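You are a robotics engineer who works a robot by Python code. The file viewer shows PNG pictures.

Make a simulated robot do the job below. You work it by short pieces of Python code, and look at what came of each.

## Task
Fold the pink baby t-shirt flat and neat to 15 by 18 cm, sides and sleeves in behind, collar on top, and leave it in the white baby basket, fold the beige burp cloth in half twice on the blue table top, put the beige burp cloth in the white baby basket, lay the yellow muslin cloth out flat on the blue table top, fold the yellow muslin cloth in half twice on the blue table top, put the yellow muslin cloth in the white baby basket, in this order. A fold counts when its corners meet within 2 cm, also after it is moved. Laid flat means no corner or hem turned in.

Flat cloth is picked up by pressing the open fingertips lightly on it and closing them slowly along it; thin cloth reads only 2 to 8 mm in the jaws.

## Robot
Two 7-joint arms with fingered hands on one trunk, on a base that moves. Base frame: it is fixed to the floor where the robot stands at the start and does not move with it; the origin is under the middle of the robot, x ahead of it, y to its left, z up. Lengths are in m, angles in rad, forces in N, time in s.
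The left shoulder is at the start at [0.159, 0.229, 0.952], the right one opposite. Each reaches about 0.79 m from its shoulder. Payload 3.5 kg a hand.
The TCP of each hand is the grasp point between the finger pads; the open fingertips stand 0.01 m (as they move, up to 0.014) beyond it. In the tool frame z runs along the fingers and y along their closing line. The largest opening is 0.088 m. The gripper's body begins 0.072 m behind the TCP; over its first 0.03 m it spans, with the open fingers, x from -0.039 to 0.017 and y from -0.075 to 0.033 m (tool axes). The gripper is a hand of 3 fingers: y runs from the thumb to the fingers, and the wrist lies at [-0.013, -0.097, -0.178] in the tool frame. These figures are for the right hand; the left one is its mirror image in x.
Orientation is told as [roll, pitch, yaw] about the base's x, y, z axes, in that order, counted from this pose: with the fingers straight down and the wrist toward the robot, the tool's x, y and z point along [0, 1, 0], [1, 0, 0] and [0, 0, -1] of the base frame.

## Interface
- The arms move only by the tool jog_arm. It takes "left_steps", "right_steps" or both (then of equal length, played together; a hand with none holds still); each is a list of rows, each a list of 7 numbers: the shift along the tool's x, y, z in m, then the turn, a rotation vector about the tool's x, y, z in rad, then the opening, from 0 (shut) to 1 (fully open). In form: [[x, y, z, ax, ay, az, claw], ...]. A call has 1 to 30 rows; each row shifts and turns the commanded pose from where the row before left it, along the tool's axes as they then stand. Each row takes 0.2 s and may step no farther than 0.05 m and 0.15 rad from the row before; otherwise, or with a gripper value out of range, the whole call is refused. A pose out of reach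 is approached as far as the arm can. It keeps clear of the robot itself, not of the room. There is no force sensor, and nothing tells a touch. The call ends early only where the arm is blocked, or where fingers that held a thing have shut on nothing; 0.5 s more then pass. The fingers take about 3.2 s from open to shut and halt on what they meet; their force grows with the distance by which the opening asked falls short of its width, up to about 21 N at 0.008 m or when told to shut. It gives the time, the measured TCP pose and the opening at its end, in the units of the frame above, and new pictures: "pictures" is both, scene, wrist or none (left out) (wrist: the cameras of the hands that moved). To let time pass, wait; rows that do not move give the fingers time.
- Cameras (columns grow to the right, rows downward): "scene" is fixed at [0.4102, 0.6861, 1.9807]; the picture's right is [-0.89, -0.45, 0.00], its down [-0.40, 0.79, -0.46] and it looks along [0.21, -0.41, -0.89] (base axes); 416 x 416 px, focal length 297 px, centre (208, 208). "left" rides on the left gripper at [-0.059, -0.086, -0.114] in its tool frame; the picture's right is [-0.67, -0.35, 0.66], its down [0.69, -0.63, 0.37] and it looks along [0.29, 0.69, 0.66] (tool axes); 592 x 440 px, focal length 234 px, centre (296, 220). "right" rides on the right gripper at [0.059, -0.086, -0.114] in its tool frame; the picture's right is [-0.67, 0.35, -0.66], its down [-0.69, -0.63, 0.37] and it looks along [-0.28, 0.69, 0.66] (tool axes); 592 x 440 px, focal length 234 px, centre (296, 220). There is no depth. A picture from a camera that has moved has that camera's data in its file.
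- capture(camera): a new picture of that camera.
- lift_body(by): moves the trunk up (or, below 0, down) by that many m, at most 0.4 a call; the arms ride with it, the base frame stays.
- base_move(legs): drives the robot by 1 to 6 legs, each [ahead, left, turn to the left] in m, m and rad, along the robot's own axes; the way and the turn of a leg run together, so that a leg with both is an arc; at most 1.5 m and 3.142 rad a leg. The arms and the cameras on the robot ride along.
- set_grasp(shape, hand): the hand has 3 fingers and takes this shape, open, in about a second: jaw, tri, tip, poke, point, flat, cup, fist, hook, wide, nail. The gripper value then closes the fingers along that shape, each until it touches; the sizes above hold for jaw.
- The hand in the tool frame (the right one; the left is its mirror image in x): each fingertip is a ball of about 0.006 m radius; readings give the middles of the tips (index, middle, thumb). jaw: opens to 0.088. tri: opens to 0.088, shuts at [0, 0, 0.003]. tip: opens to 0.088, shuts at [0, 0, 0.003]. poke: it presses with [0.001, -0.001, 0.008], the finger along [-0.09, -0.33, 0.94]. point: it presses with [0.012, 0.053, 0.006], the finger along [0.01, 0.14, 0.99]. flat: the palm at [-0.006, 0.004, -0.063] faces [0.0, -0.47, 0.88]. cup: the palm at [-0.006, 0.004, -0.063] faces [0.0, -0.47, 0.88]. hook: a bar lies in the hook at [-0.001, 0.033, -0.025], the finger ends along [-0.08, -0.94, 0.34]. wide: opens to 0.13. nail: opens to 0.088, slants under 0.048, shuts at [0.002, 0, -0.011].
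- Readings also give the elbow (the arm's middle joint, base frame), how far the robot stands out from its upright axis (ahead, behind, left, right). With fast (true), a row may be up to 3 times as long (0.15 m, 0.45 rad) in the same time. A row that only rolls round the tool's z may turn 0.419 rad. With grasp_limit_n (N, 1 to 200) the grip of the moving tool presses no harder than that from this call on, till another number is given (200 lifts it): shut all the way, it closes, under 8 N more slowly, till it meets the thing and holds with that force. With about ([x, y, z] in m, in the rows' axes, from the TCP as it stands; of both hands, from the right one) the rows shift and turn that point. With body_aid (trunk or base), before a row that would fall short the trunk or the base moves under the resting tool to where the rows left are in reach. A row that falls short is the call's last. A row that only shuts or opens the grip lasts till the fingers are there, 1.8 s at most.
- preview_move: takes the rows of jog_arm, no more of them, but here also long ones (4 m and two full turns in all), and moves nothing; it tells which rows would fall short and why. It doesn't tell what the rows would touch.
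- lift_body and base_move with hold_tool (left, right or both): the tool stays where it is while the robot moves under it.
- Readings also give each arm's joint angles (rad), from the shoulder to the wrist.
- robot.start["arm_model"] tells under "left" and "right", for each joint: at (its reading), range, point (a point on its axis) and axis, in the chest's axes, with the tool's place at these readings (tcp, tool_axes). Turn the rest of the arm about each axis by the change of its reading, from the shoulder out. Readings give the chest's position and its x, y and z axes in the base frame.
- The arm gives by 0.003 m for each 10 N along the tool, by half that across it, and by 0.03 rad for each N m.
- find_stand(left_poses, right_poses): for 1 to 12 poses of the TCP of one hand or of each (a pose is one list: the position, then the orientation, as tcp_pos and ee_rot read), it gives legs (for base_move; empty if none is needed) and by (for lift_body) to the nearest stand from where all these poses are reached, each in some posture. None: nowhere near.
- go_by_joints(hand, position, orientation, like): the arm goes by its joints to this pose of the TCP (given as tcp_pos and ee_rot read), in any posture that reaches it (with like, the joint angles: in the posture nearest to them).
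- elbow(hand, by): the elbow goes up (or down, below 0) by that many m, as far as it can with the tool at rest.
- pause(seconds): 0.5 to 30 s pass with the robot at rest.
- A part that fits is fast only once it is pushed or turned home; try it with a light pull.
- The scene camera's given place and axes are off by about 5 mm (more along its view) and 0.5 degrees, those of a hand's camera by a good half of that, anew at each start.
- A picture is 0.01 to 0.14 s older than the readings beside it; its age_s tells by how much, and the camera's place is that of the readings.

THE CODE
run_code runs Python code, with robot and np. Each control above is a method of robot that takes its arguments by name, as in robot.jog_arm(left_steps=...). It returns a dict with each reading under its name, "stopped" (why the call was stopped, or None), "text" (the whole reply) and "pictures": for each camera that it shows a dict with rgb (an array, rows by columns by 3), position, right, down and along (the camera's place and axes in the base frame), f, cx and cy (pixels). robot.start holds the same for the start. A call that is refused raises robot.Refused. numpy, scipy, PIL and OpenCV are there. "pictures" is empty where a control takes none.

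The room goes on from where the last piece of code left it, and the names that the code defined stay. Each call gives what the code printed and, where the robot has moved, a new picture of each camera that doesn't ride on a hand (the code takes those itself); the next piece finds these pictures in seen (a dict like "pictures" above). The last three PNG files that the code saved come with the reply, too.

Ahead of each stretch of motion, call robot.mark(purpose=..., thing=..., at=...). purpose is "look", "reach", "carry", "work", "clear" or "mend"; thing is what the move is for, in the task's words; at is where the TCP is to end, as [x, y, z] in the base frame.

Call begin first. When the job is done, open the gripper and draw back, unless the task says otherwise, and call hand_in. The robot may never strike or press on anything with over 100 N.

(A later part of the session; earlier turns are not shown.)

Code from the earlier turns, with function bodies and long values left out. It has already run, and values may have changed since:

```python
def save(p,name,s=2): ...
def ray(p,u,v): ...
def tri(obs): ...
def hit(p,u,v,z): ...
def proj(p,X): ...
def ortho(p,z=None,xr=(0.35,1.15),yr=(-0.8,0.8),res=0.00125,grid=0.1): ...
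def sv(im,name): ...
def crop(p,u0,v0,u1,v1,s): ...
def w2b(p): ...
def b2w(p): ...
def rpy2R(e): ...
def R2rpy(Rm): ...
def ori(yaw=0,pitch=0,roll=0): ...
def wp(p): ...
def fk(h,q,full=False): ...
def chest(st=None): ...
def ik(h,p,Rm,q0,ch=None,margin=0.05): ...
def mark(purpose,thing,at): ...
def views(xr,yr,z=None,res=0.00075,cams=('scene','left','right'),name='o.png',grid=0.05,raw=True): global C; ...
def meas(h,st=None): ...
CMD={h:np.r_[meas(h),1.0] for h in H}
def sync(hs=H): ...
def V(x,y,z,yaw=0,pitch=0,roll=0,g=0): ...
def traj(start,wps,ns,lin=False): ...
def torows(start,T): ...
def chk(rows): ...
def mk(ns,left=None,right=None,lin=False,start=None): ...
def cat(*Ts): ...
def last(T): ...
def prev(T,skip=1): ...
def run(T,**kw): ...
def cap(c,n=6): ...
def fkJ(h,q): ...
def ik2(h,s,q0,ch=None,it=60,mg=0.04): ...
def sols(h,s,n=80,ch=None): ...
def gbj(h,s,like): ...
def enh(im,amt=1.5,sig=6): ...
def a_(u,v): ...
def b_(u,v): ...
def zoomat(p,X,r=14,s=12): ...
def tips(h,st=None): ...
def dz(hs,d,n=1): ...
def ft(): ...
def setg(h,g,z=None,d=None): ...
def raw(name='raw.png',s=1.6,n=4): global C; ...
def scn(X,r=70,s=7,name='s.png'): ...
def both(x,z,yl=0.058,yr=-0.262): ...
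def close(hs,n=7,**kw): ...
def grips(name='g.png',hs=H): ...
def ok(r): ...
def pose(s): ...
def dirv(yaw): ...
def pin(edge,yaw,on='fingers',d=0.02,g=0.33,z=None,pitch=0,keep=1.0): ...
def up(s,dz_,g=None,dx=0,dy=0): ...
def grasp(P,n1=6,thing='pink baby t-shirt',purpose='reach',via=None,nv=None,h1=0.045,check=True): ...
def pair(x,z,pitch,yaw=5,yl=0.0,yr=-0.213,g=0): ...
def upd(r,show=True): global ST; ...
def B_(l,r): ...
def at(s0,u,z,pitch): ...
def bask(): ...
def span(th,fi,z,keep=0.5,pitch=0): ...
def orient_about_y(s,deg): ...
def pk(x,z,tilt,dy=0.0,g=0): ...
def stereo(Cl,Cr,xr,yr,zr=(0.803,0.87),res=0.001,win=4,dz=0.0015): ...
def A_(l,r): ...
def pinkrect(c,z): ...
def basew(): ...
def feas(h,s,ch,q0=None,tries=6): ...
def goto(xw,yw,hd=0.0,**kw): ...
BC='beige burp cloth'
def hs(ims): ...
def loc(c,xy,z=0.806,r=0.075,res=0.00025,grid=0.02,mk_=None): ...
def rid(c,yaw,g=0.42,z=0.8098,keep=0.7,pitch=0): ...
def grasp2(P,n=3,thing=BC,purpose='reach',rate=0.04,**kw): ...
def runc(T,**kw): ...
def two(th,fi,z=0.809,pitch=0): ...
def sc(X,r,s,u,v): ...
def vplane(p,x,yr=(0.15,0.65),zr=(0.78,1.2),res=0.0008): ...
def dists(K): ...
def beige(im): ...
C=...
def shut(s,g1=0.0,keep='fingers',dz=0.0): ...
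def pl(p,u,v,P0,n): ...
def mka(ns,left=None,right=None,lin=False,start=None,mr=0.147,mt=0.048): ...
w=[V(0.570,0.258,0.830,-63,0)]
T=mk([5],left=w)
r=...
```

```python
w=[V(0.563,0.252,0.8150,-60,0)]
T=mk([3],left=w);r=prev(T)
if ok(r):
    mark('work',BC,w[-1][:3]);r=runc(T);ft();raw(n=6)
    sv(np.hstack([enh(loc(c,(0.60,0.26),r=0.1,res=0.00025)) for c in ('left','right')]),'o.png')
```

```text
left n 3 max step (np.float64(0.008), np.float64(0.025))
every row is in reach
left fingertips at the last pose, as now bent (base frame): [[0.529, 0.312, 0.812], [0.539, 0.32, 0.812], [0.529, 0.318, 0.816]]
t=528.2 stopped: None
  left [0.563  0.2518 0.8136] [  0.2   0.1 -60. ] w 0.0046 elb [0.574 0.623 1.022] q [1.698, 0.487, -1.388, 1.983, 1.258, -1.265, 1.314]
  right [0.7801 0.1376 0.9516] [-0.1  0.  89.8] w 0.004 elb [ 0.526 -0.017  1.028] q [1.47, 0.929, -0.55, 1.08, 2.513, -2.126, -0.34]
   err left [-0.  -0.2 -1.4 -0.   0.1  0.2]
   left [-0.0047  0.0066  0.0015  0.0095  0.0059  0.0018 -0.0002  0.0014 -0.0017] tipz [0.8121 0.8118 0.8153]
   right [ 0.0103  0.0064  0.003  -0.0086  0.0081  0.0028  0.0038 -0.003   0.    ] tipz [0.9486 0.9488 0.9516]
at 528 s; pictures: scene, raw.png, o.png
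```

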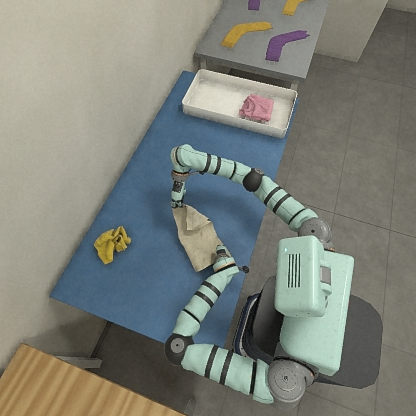

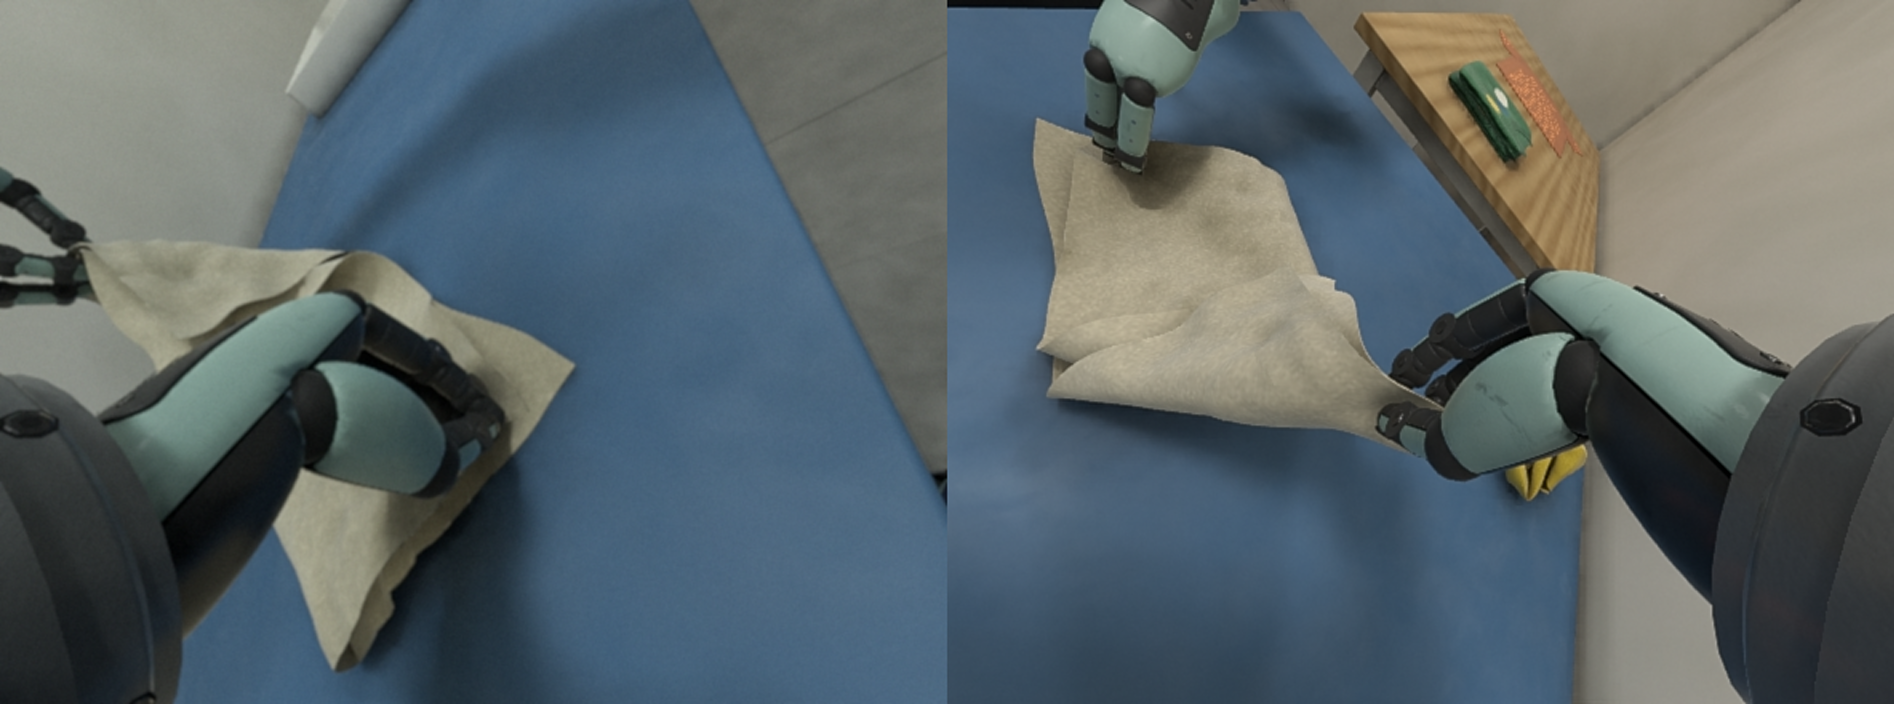

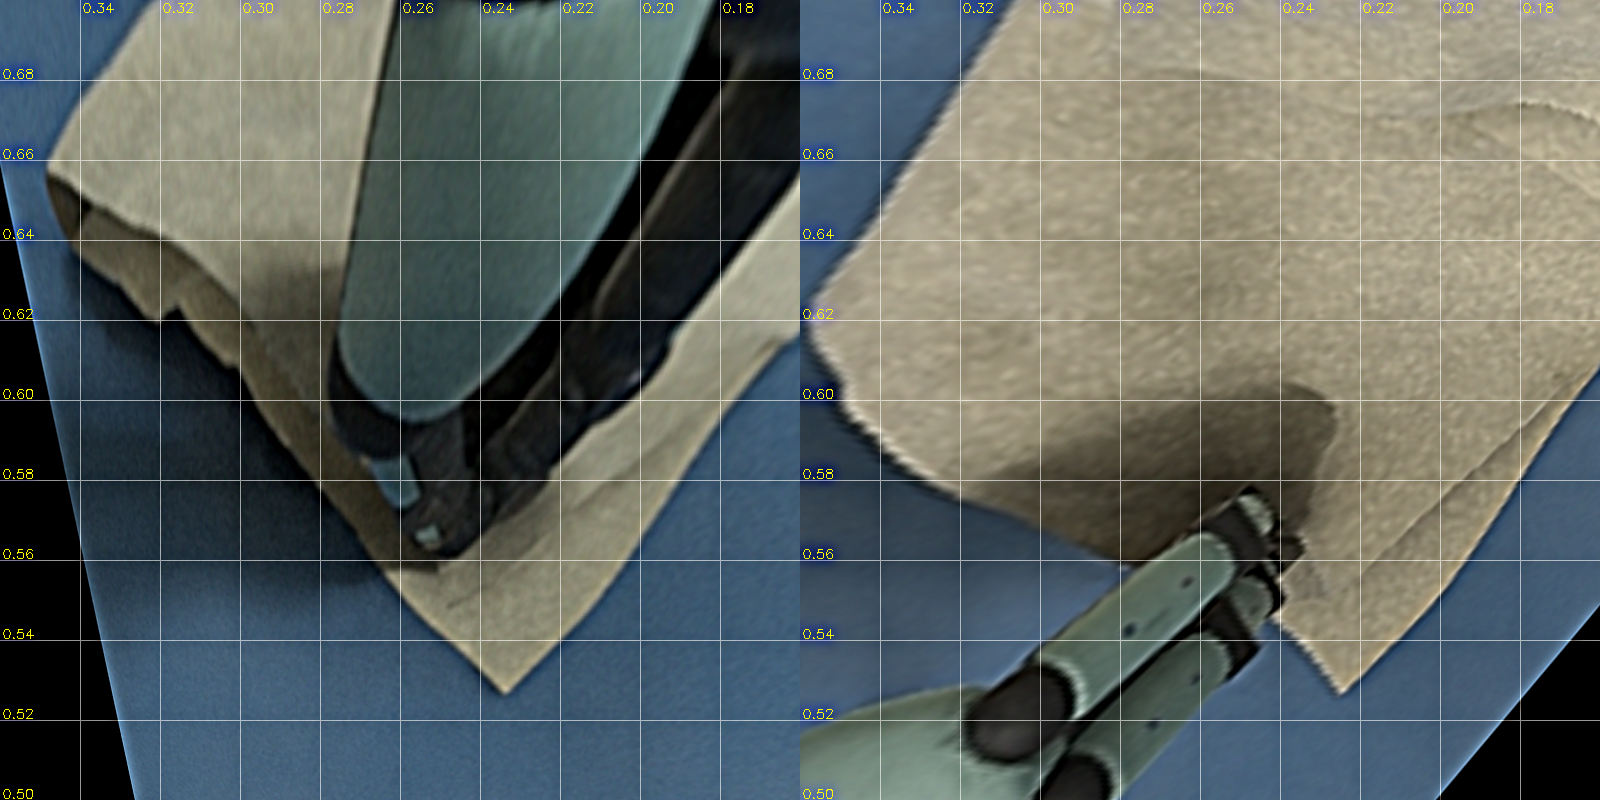

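```python
w=[V(0.787,0.128,0.905,95),V(0.778,0.148,0.858,100)]
T=mk([3,3],right=w);r=prev(T)
if ok(r):
    mark('work',BC,(0.765,0.172,0.813));r=runc(T);raw(n=6)
    scn((0.70,0.20,0.82),r=45,s=11)
```

```text
right n 6 max step (np.float64(0.022), np.float64(0.036))
every row is in reach
right fingertips at the last pose, as now bent (base frame): [[0.743, 0.246, 0.855], [0.761, 0.253, 0.855], [0.752, 0.238, 0.858]]
t=530.6 stopped: None
  left [0.5631 0.2521 0.8138] [  0.2   0.1 -60.2] w 0.0046 elb [0.574 0.623 1.022] q [1.698, 0.487, -1.388, 1.983, 1.26, -1.265, 1.314]
  right [0.7789 0.1475 0.8577] [ 0.2 -0.2 99.6] w 0.0042 elb [0.528 0.001 0.98 ] q [1.34, 0.81, -0.532, 1.009, 2.423, -2.117, -0.595]
   err right [ 0.9 -0.5 -0.3 -0.4 -0.2  0.2]
at 531 s; pictures: scene, raw.png, s.png
```

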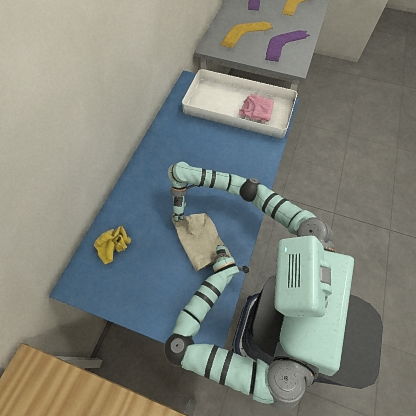

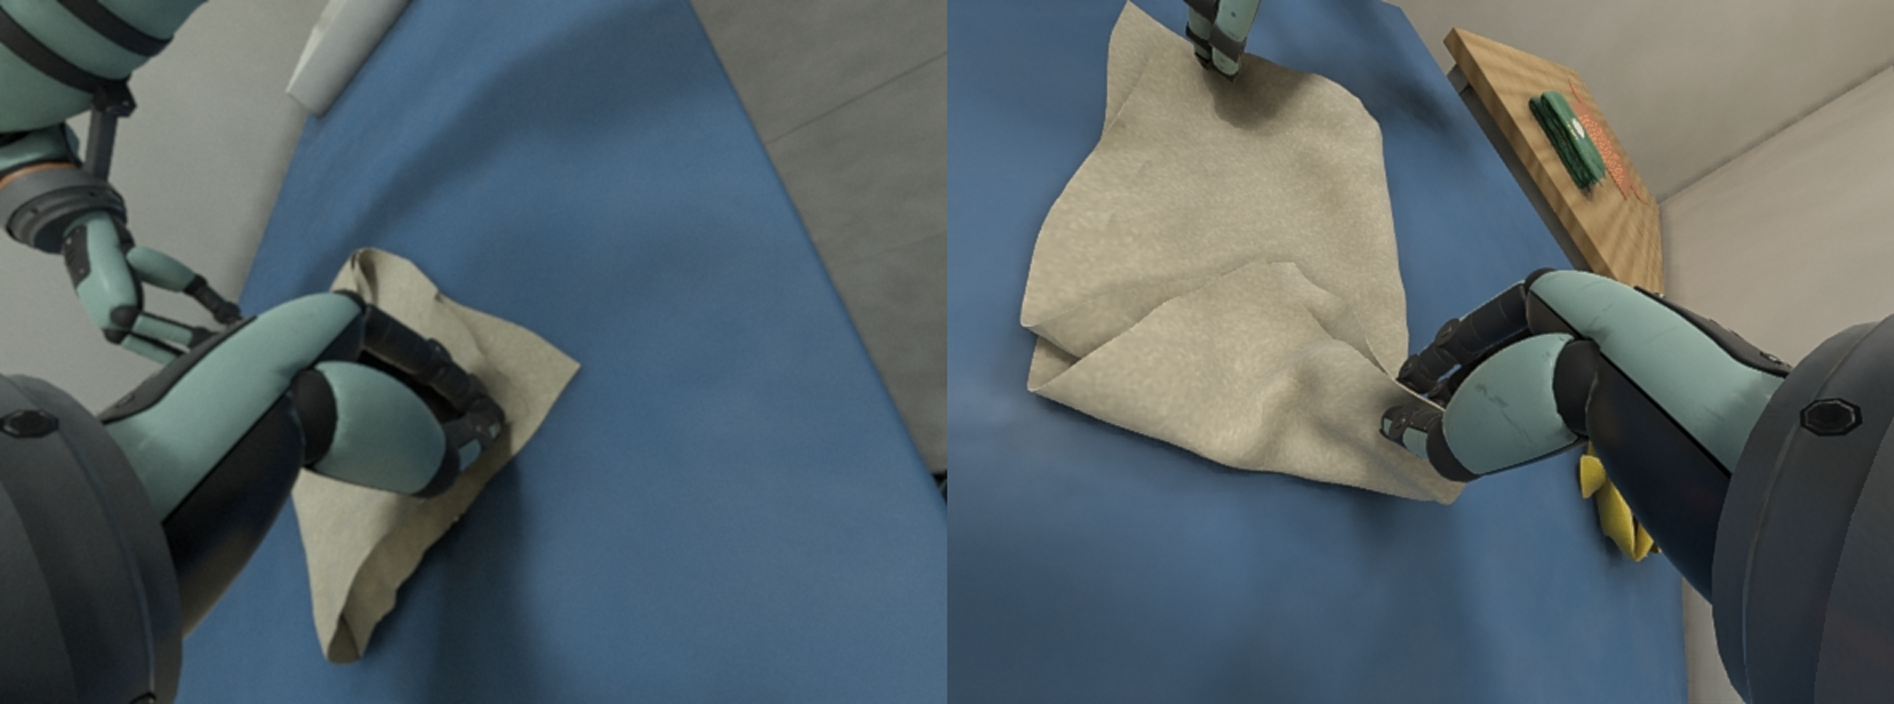

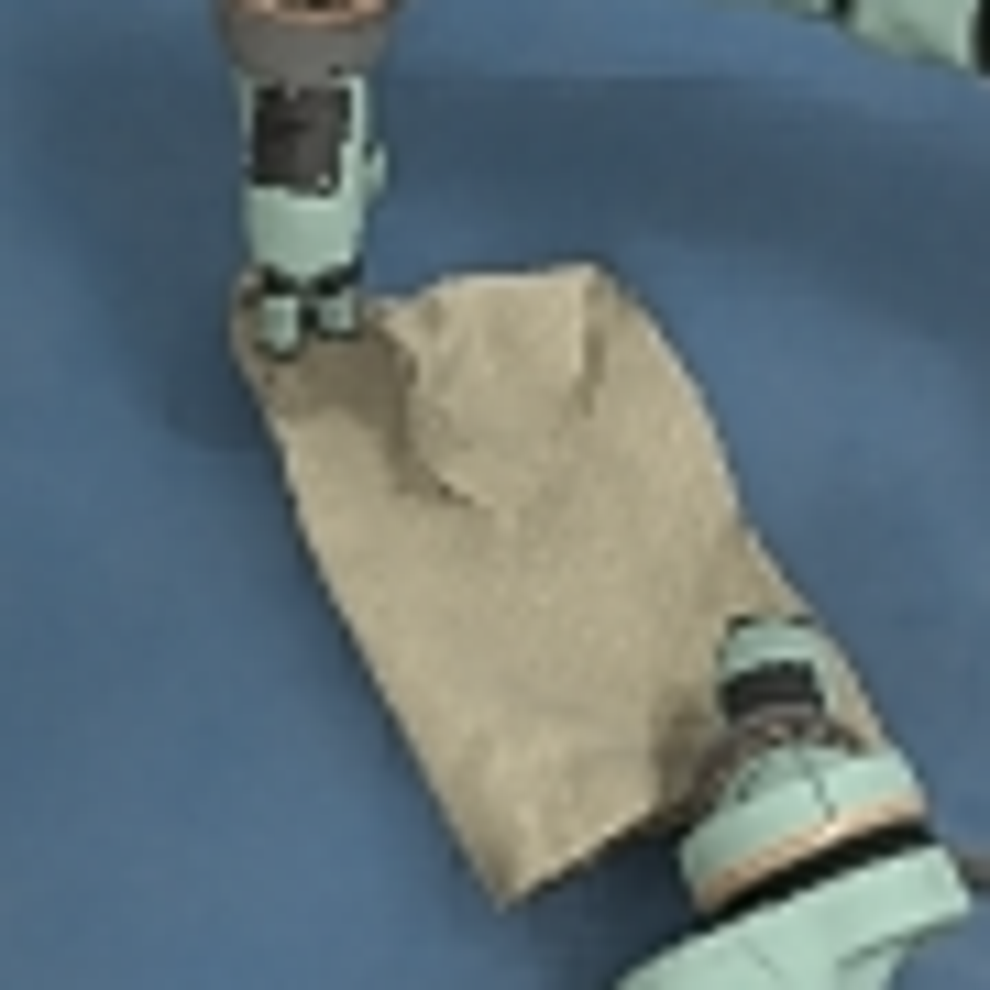

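```python
T=mk([2,2],right=[V(0.770,0.160,0.829,102),V(0.766,0.165,0.8115,102)]);r=runc(T)
mark('work',BC,(0.545,0.237,0.82))
T=mk([1,4],left=[V(0.561,0.250,0.821,-60),V(0.545,0.237,0.821,-58)]);r=prev(T)
if ok(r):
    r=runc(T);ft();raw(n=6)
    sv(np.hstack([enh(loc('left',(0.60,0.26),r=0.1,res=0.00025)),loc('scene',(0.65,0.22),r=0.16,res=0.0004)]),'o.png')
```

```text
t=531.9 stopped: None
  left [0.5627 0.2524 0.8139] [  0.2   0.1 -60.2] w 0.0046 elb [0.574 0.623 1.022] q [1.696, 0.487, -1.389, 1.983, 1.258, -1.264, 1.312]
  right [0.7668 0.1651 0.8131] [  0.   -0.1 102.2] w 0.004 elb [0.52  0.004 0.951] q [1.25, 0.764, -0.524, 1.068, 2.335, -2.046, -0.667]
   err right [ 0.8  0.1  1.6  0.2 -0.1  0. ]
left n 5 max step (np.float64(0.007), np.float64(0.012))
every row is in reach
left fingertips at the last pose, as now bent (base frame): [[0.513, 0.295, 0.818], [0.523, 0.303, 0.818], [0.513, 0.301, 0.822]]
t=533.4 stopped: None
  left [0.5447 0.2375 0.8198] [  0.2   0.3 -57.9] w 0.0044 elb [0.574 0.602 1.027] q [1.733, 0.426, -1.393, 1.991, 1.265, -1.34, 1.447]
  right [0.7667 0.1653 0.813 ] [  0.   -0.1 102.2] w 0.004 elb [0.52  0.004 0.95 ] q [1.25, 0.764, -0.524, 1.072, 2.334, -2.046, -0.665]
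   err left [-0.3  0.5 -1.2  0.1  0.3  0.2]
   left [-0.0047  0.0066  0.0015  0.0095  0.0059  0.0018 -0.0002  0.0014 -0.0017] tipz [0.8183 0.818  0.8215]
   right [ 0.0055  0.0071  0.0034 -0.0107  0.0084  0.0032  0.0021 -0.0034  0.001 ] tipz [0.8096 0.8098 0.812 ]
Traceback (most recent call last):
  File "code195", line 7, in <module>
    sv(np.hstack([enh(loc('left',(0.60,0.26),r=0.1,res=0.00025)),loc('scene',(0.65,0.22),r=0.16,res=0.0004)]),'o.png')
       ~~~~~~~~~^^^^^^^^^^^^^^^^^^^^^^^^^^^^^^^^^^^^^^^^^^^^^^^^^^^^^^^^^^^^^^^^^^^^^^^^^^^^^^^^^^^^^^^^^^^^^
ValueError: all the input array dimensions except for the concatenation axis must match exactly, but along dimension 0, the array at index 0 has size 800 and the array at index 1 has size 801
at 533 s; pictures: scene, raw.png
```

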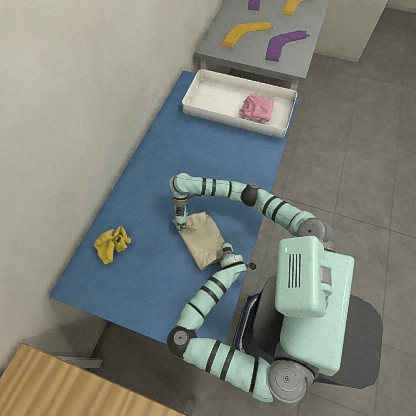

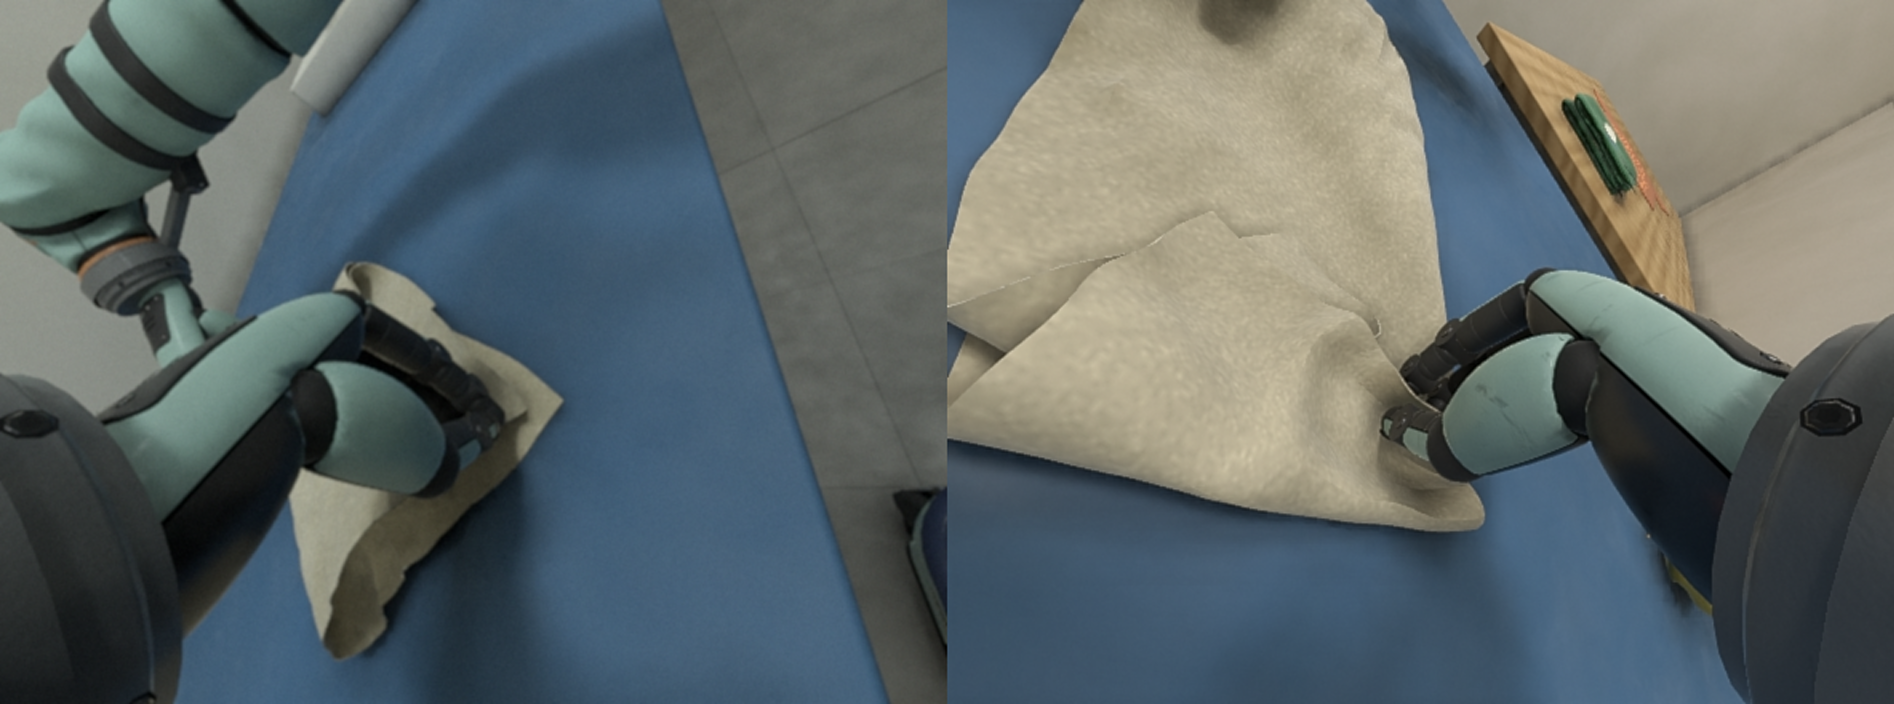

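```python
sv(enh(loc('left',(0.57,0.25),r=0.07,res=0.00015,grid=0.01)),'o.png')
sv(enh(crop(C['left'],280,200,380,300,9),1.0,10),'c.png')
print('A',hit(C['left'],564/1.6,402/1.6,0.805));print(C['left']['position'])
for z in (0.812,0.817,0.822):print('C',hit(C['left'],526/1.6,413/1.6,z))
```

```text
A [0.5184 0.2291 0.805 ]
[0.4497 0.2776 0.9344]
C [0.5317 0.2334 0.812 ]
C [0.5284 0.2352 0.817 ]
C [0.525 0.237 0.822]
at 533 s; pictures: o.png, c.png
```

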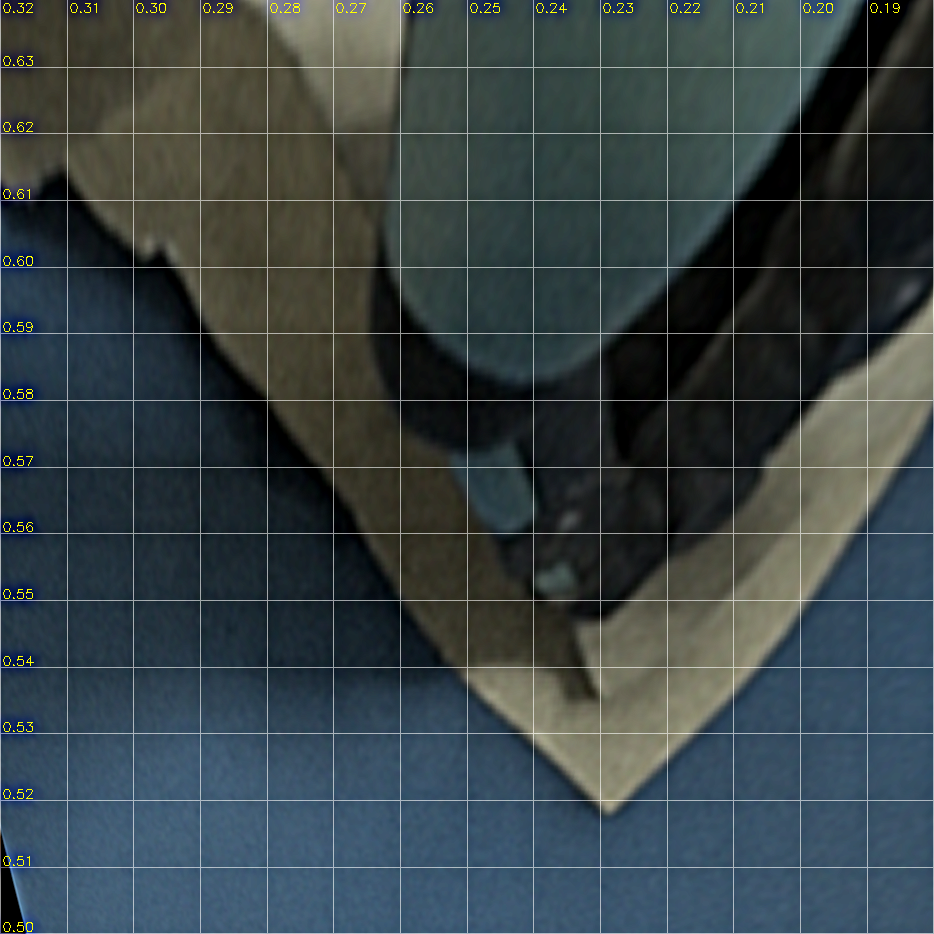

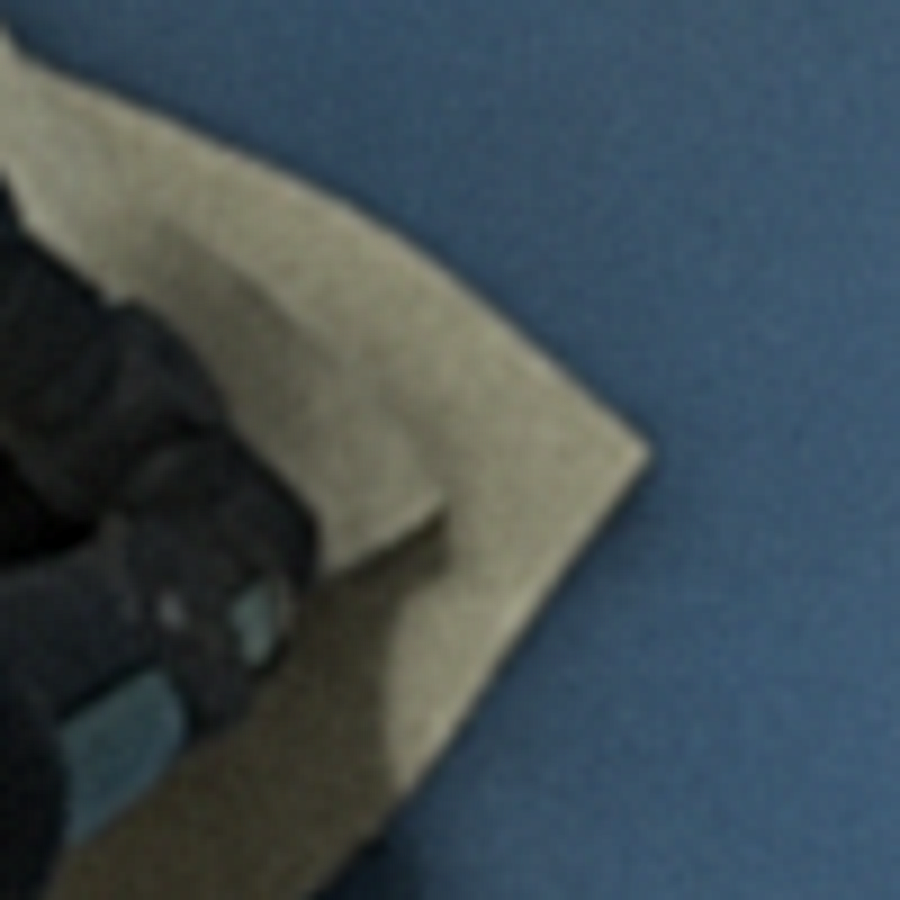

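```python
T=mk([3,2],left=[V(0.534,0.235,0.820,-57),V(0.533,0.235,0.8135,-57)]);r=prev(T)
if ok(r):
    mark('work',BC,(0.533,0.235,0.8135));r=runc(T);ft();raw(n=6)
    sv(enh(loc('left',(0.57,0.25),r=0.07,res=0.00015,grid=0.01)),'o.png')
    sv(enh(crop(C['left'],280,200,380,300,9),1.0,10),'c.png')
```

```text
left n 5 max step (np.float64(0.005), np.float64(0.008))
every row is in reach
left fingertips at the last pose, as now bent (base frame): [[0.501, 0.292, 0.81], [0.511, 0.3, 0.81], [0.502, 0.298, 0.814]]
t=534.6 stopped: None
  left [0.5335 0.2351 0.8123] [  0.1  -0.1 -57.1] w 0.0042 elb [0.574 0.597 1.021] q [1.719, 0.401, -1.408, 2.014, 1.223, -1.37, 1.517]
  right [0.7665 0.1653 0.813 ] [  0.   -0.1 102.2] w 0.004 elb [0.519 0.004 0.95 ] q [1.248, 0.764, -0.524, 1.072, 2.335, -2.046, -0.663]
   err left [ 0.5  0.1 -1.2 -0.1 -0.1  0.1]
   left [-0.0042  0.0061  0.0026  0.0095  0.0059  0.0018 -0.0009  0.0019 -0.002 ] tipz [0.8097 0.8105 0.8143]
   right [ 0.0055  0.0071  0.0034 -0.0107  0.0084  0.0032  0.0021 -0.0034  0.001 ] tipz [0.8096 0.8098 0.812 ]
at 535 s; pictures: scene, raw.png, o.png, c.png
```

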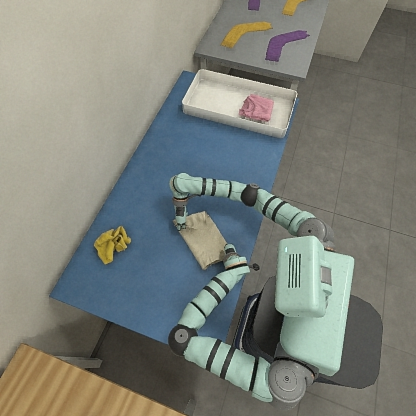

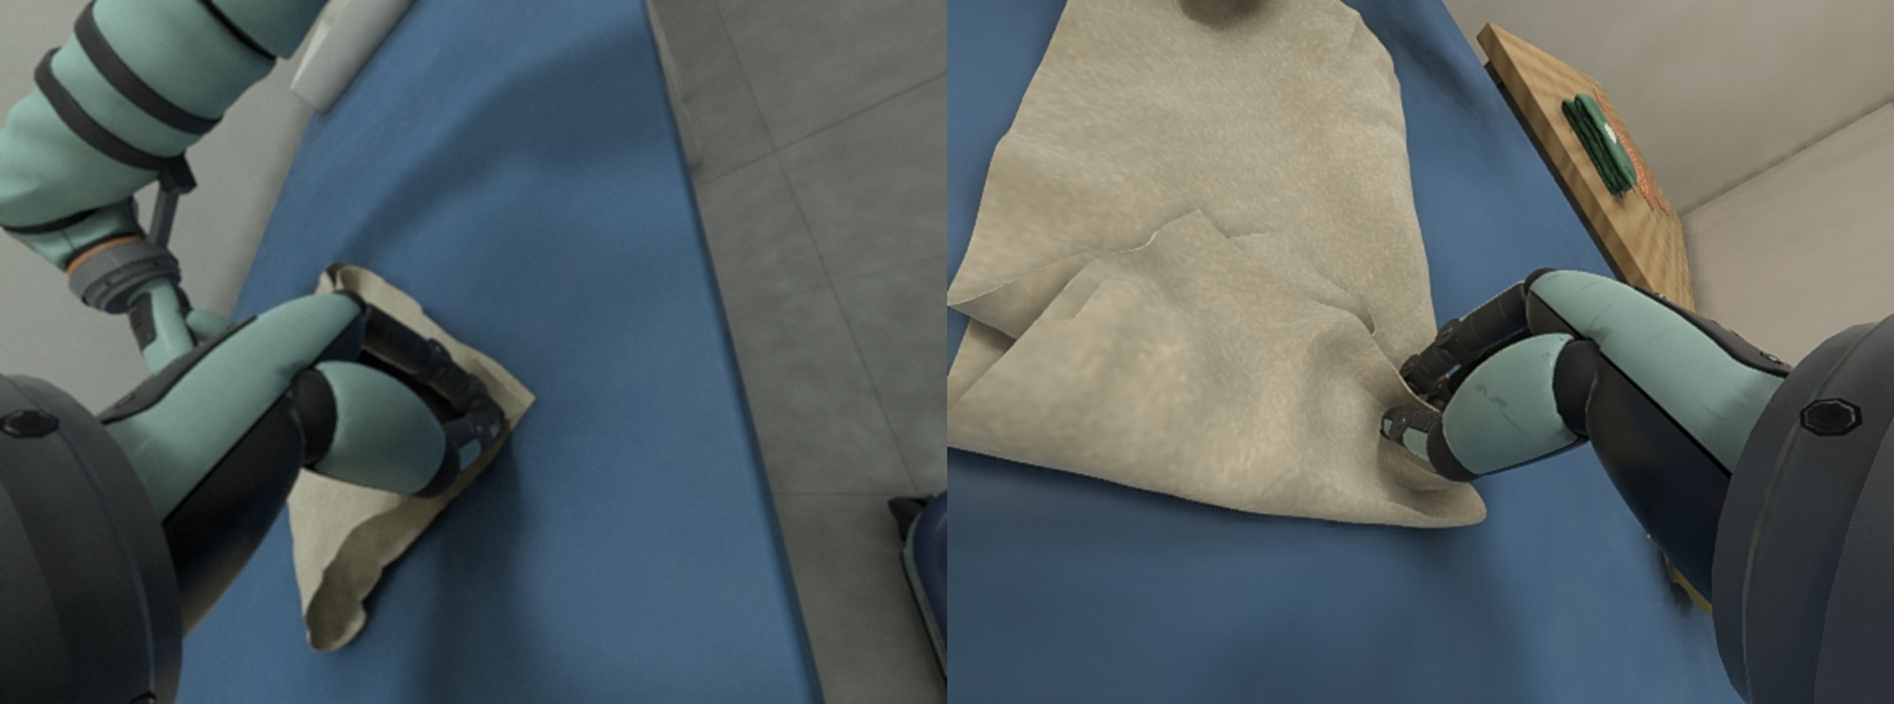

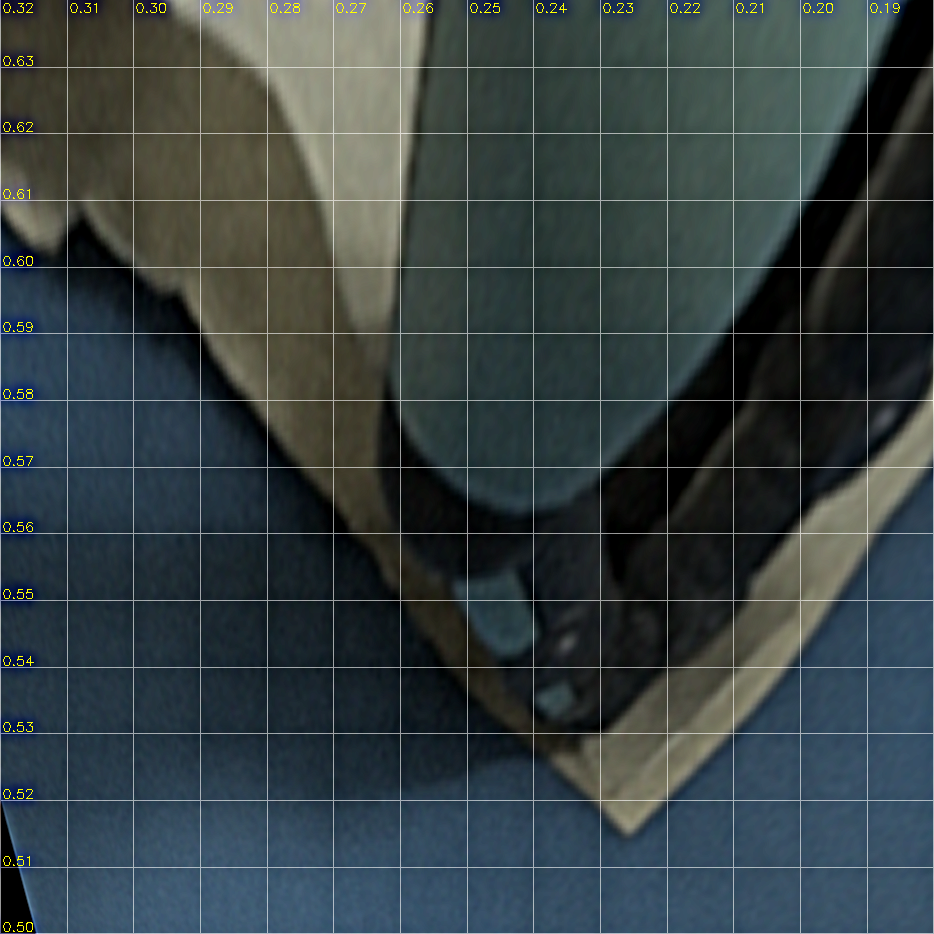

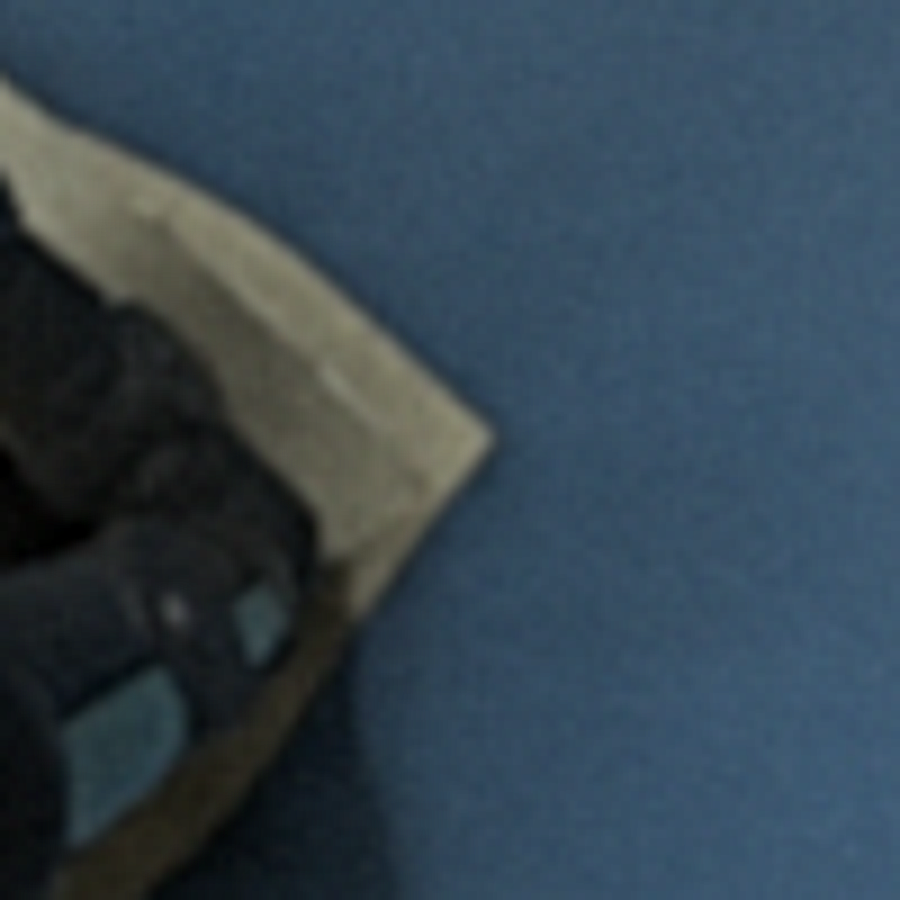

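```python
s=CMD['left'].copy()
a=shut(s,0.22,keep='fingers');a[2]=0.8135;a[4]=3
b=up(a,0.02,g=0.3);c_=V(0.585,0.235,0.895,-58,0,0,0.55)
T=mk([4,2,5],left=[a,b,c_]);r=prev(T)
if ok(r):
    mark('clear',BC,c_[:3]);r=runc(T);raw(n=6)
    sv(hs([enh(loc(c,(0.64,0.20),r=0.16,res=0.0004)) for c in ('left','right')]),'o.png')
```

```text
left n 11 max step (np.float64(0.023), np.float64(0.018))
every row is in reach
left fingertips at the last pose, as now bent (base frame): [[0.553, 0.298, 0.891], [0.563, 0.306, 0.892], [0.552, 0.303, 0.896]]
t=537.3 stopped: None
  left [0.5848 0.235  0.8936] [ -0.1   0.2 -57.9] w 0.0468 elb [0.575 0.609 1.074] q [1.855, 0.489, -1.272, 1.887, 1.511, -1.332, 1.271]
  right [0.7665 0.1653 0.813 ] [  0.   -0.1 102.2] w 0.004 elb [0.519 0.004 0.95 ] q [1.248, 0.764, -0.524, 1.072, 2.335, -2.046, -0.663]
   err left [-0.2  0.  -1.4  0.1  0.2 -0.1]
at 537 s; pictures: scene, raw.png, o.png
```

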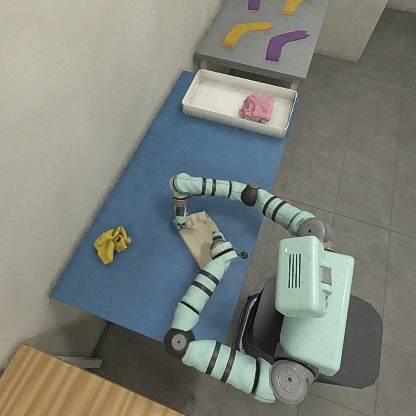

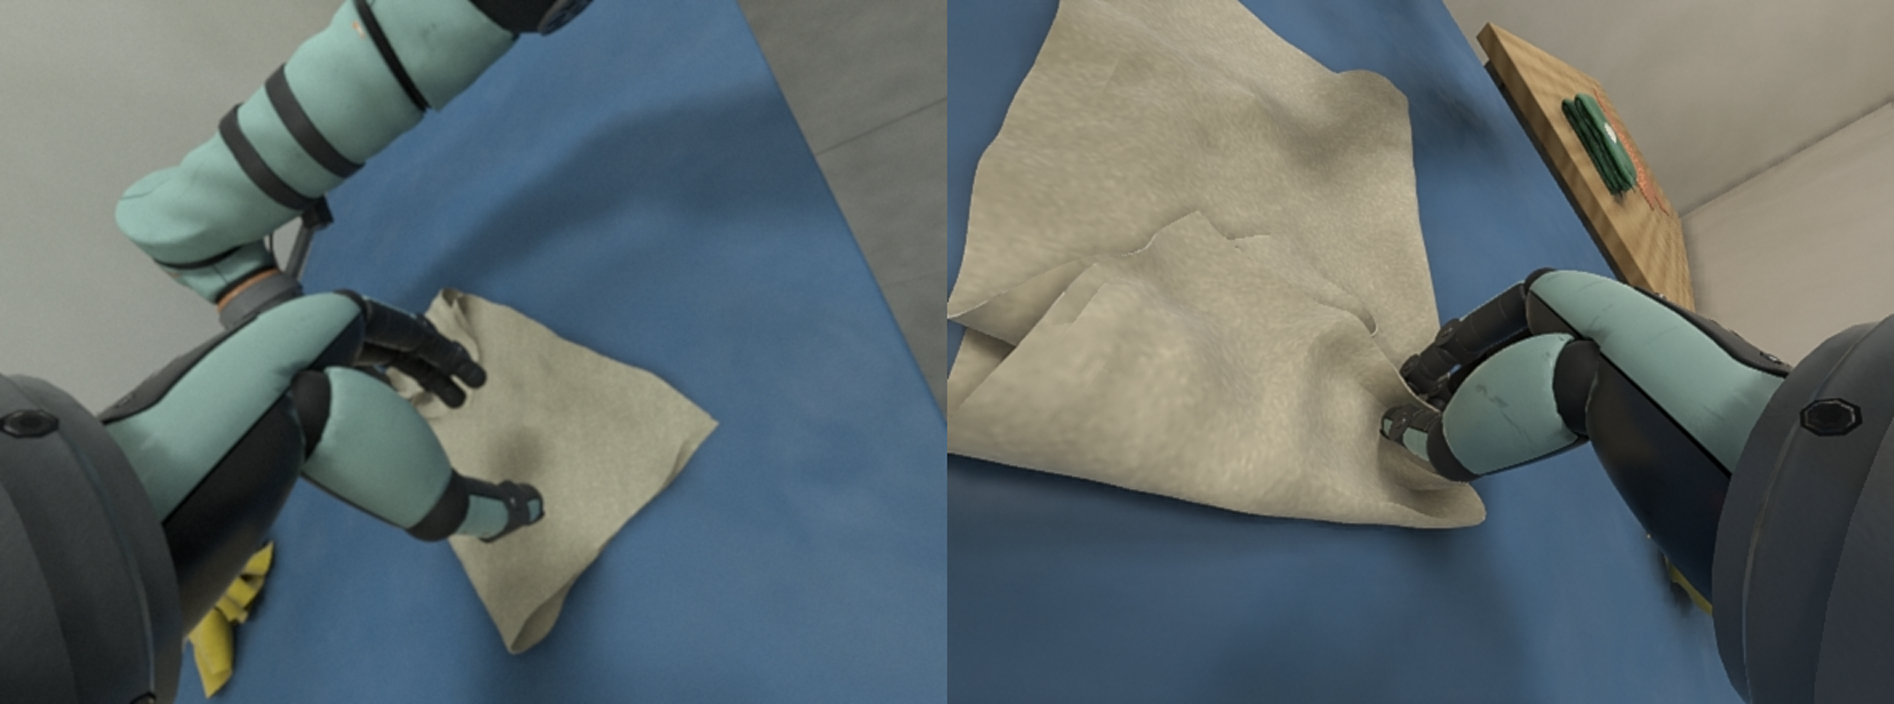

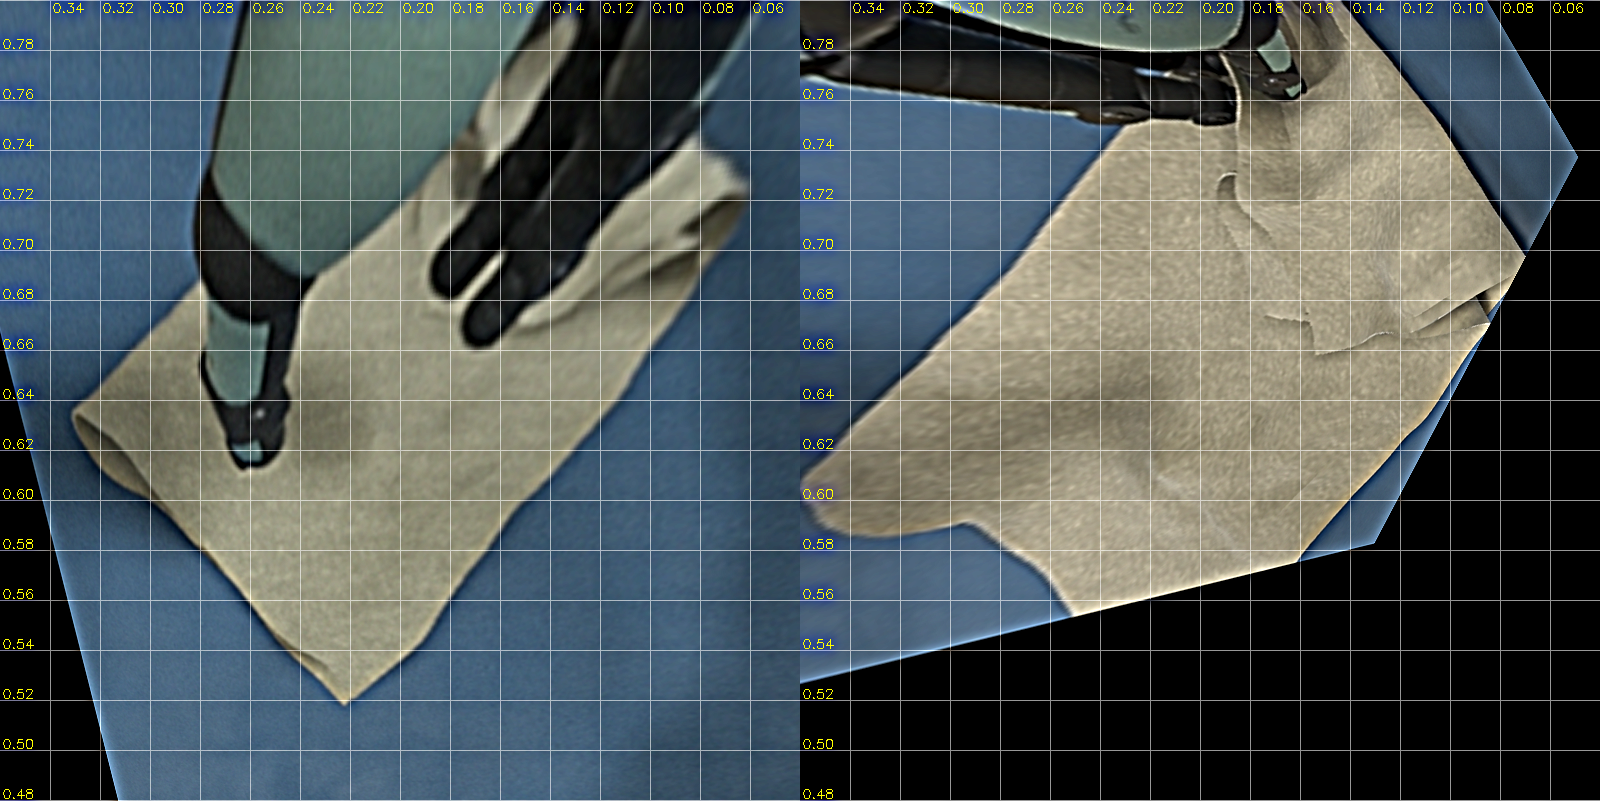

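```python
w=[V(0.766,0.160,0.85,106),V(0.750,0.160,0.90,110),V(0.735,0.165,0.925,110)]
T=mk([3,3,2],right=w);r=prev(T)
if ok(r):
    mark('work',BC,w[-1][:3]);r=runc(T);raw(n=6)
    scn((0.66,0.18,0.85),r=45,s=11)
```

```text
right n 8 max step (np.float64(0.019), np.float64(0.028))
every row is in reach
right fingertips at the last pose, as now bent (base frame): [[0.701, 0.258, 0.922], [0.715, 0.266, 0.922], [0.71, 0.25, 0.925]]
t=539.3 stopped: None
  left [0.5847 0.2354 0.8935] [ -0.1   0.2 -57.9] w 0.0487 elb [0.575 0.61  1.074] q [1.855, 0.49, -1.272, 1.892, 1.511, -1.333, 1.274]
  right [0.7359 0.1646 0.9251] [ -0.1  -0.1 110.1] w 0.0042 elb [ 0.523 -0.018  1.012] q [1.415, 0.922, -0.606, 1.223, 2.7, -2.25, -0.447]
   err right [ 0.9 -0.4  0.1  0.1 -0.1 -0.1]
at 540 s; pictures: scene, raw.png, s.png
```

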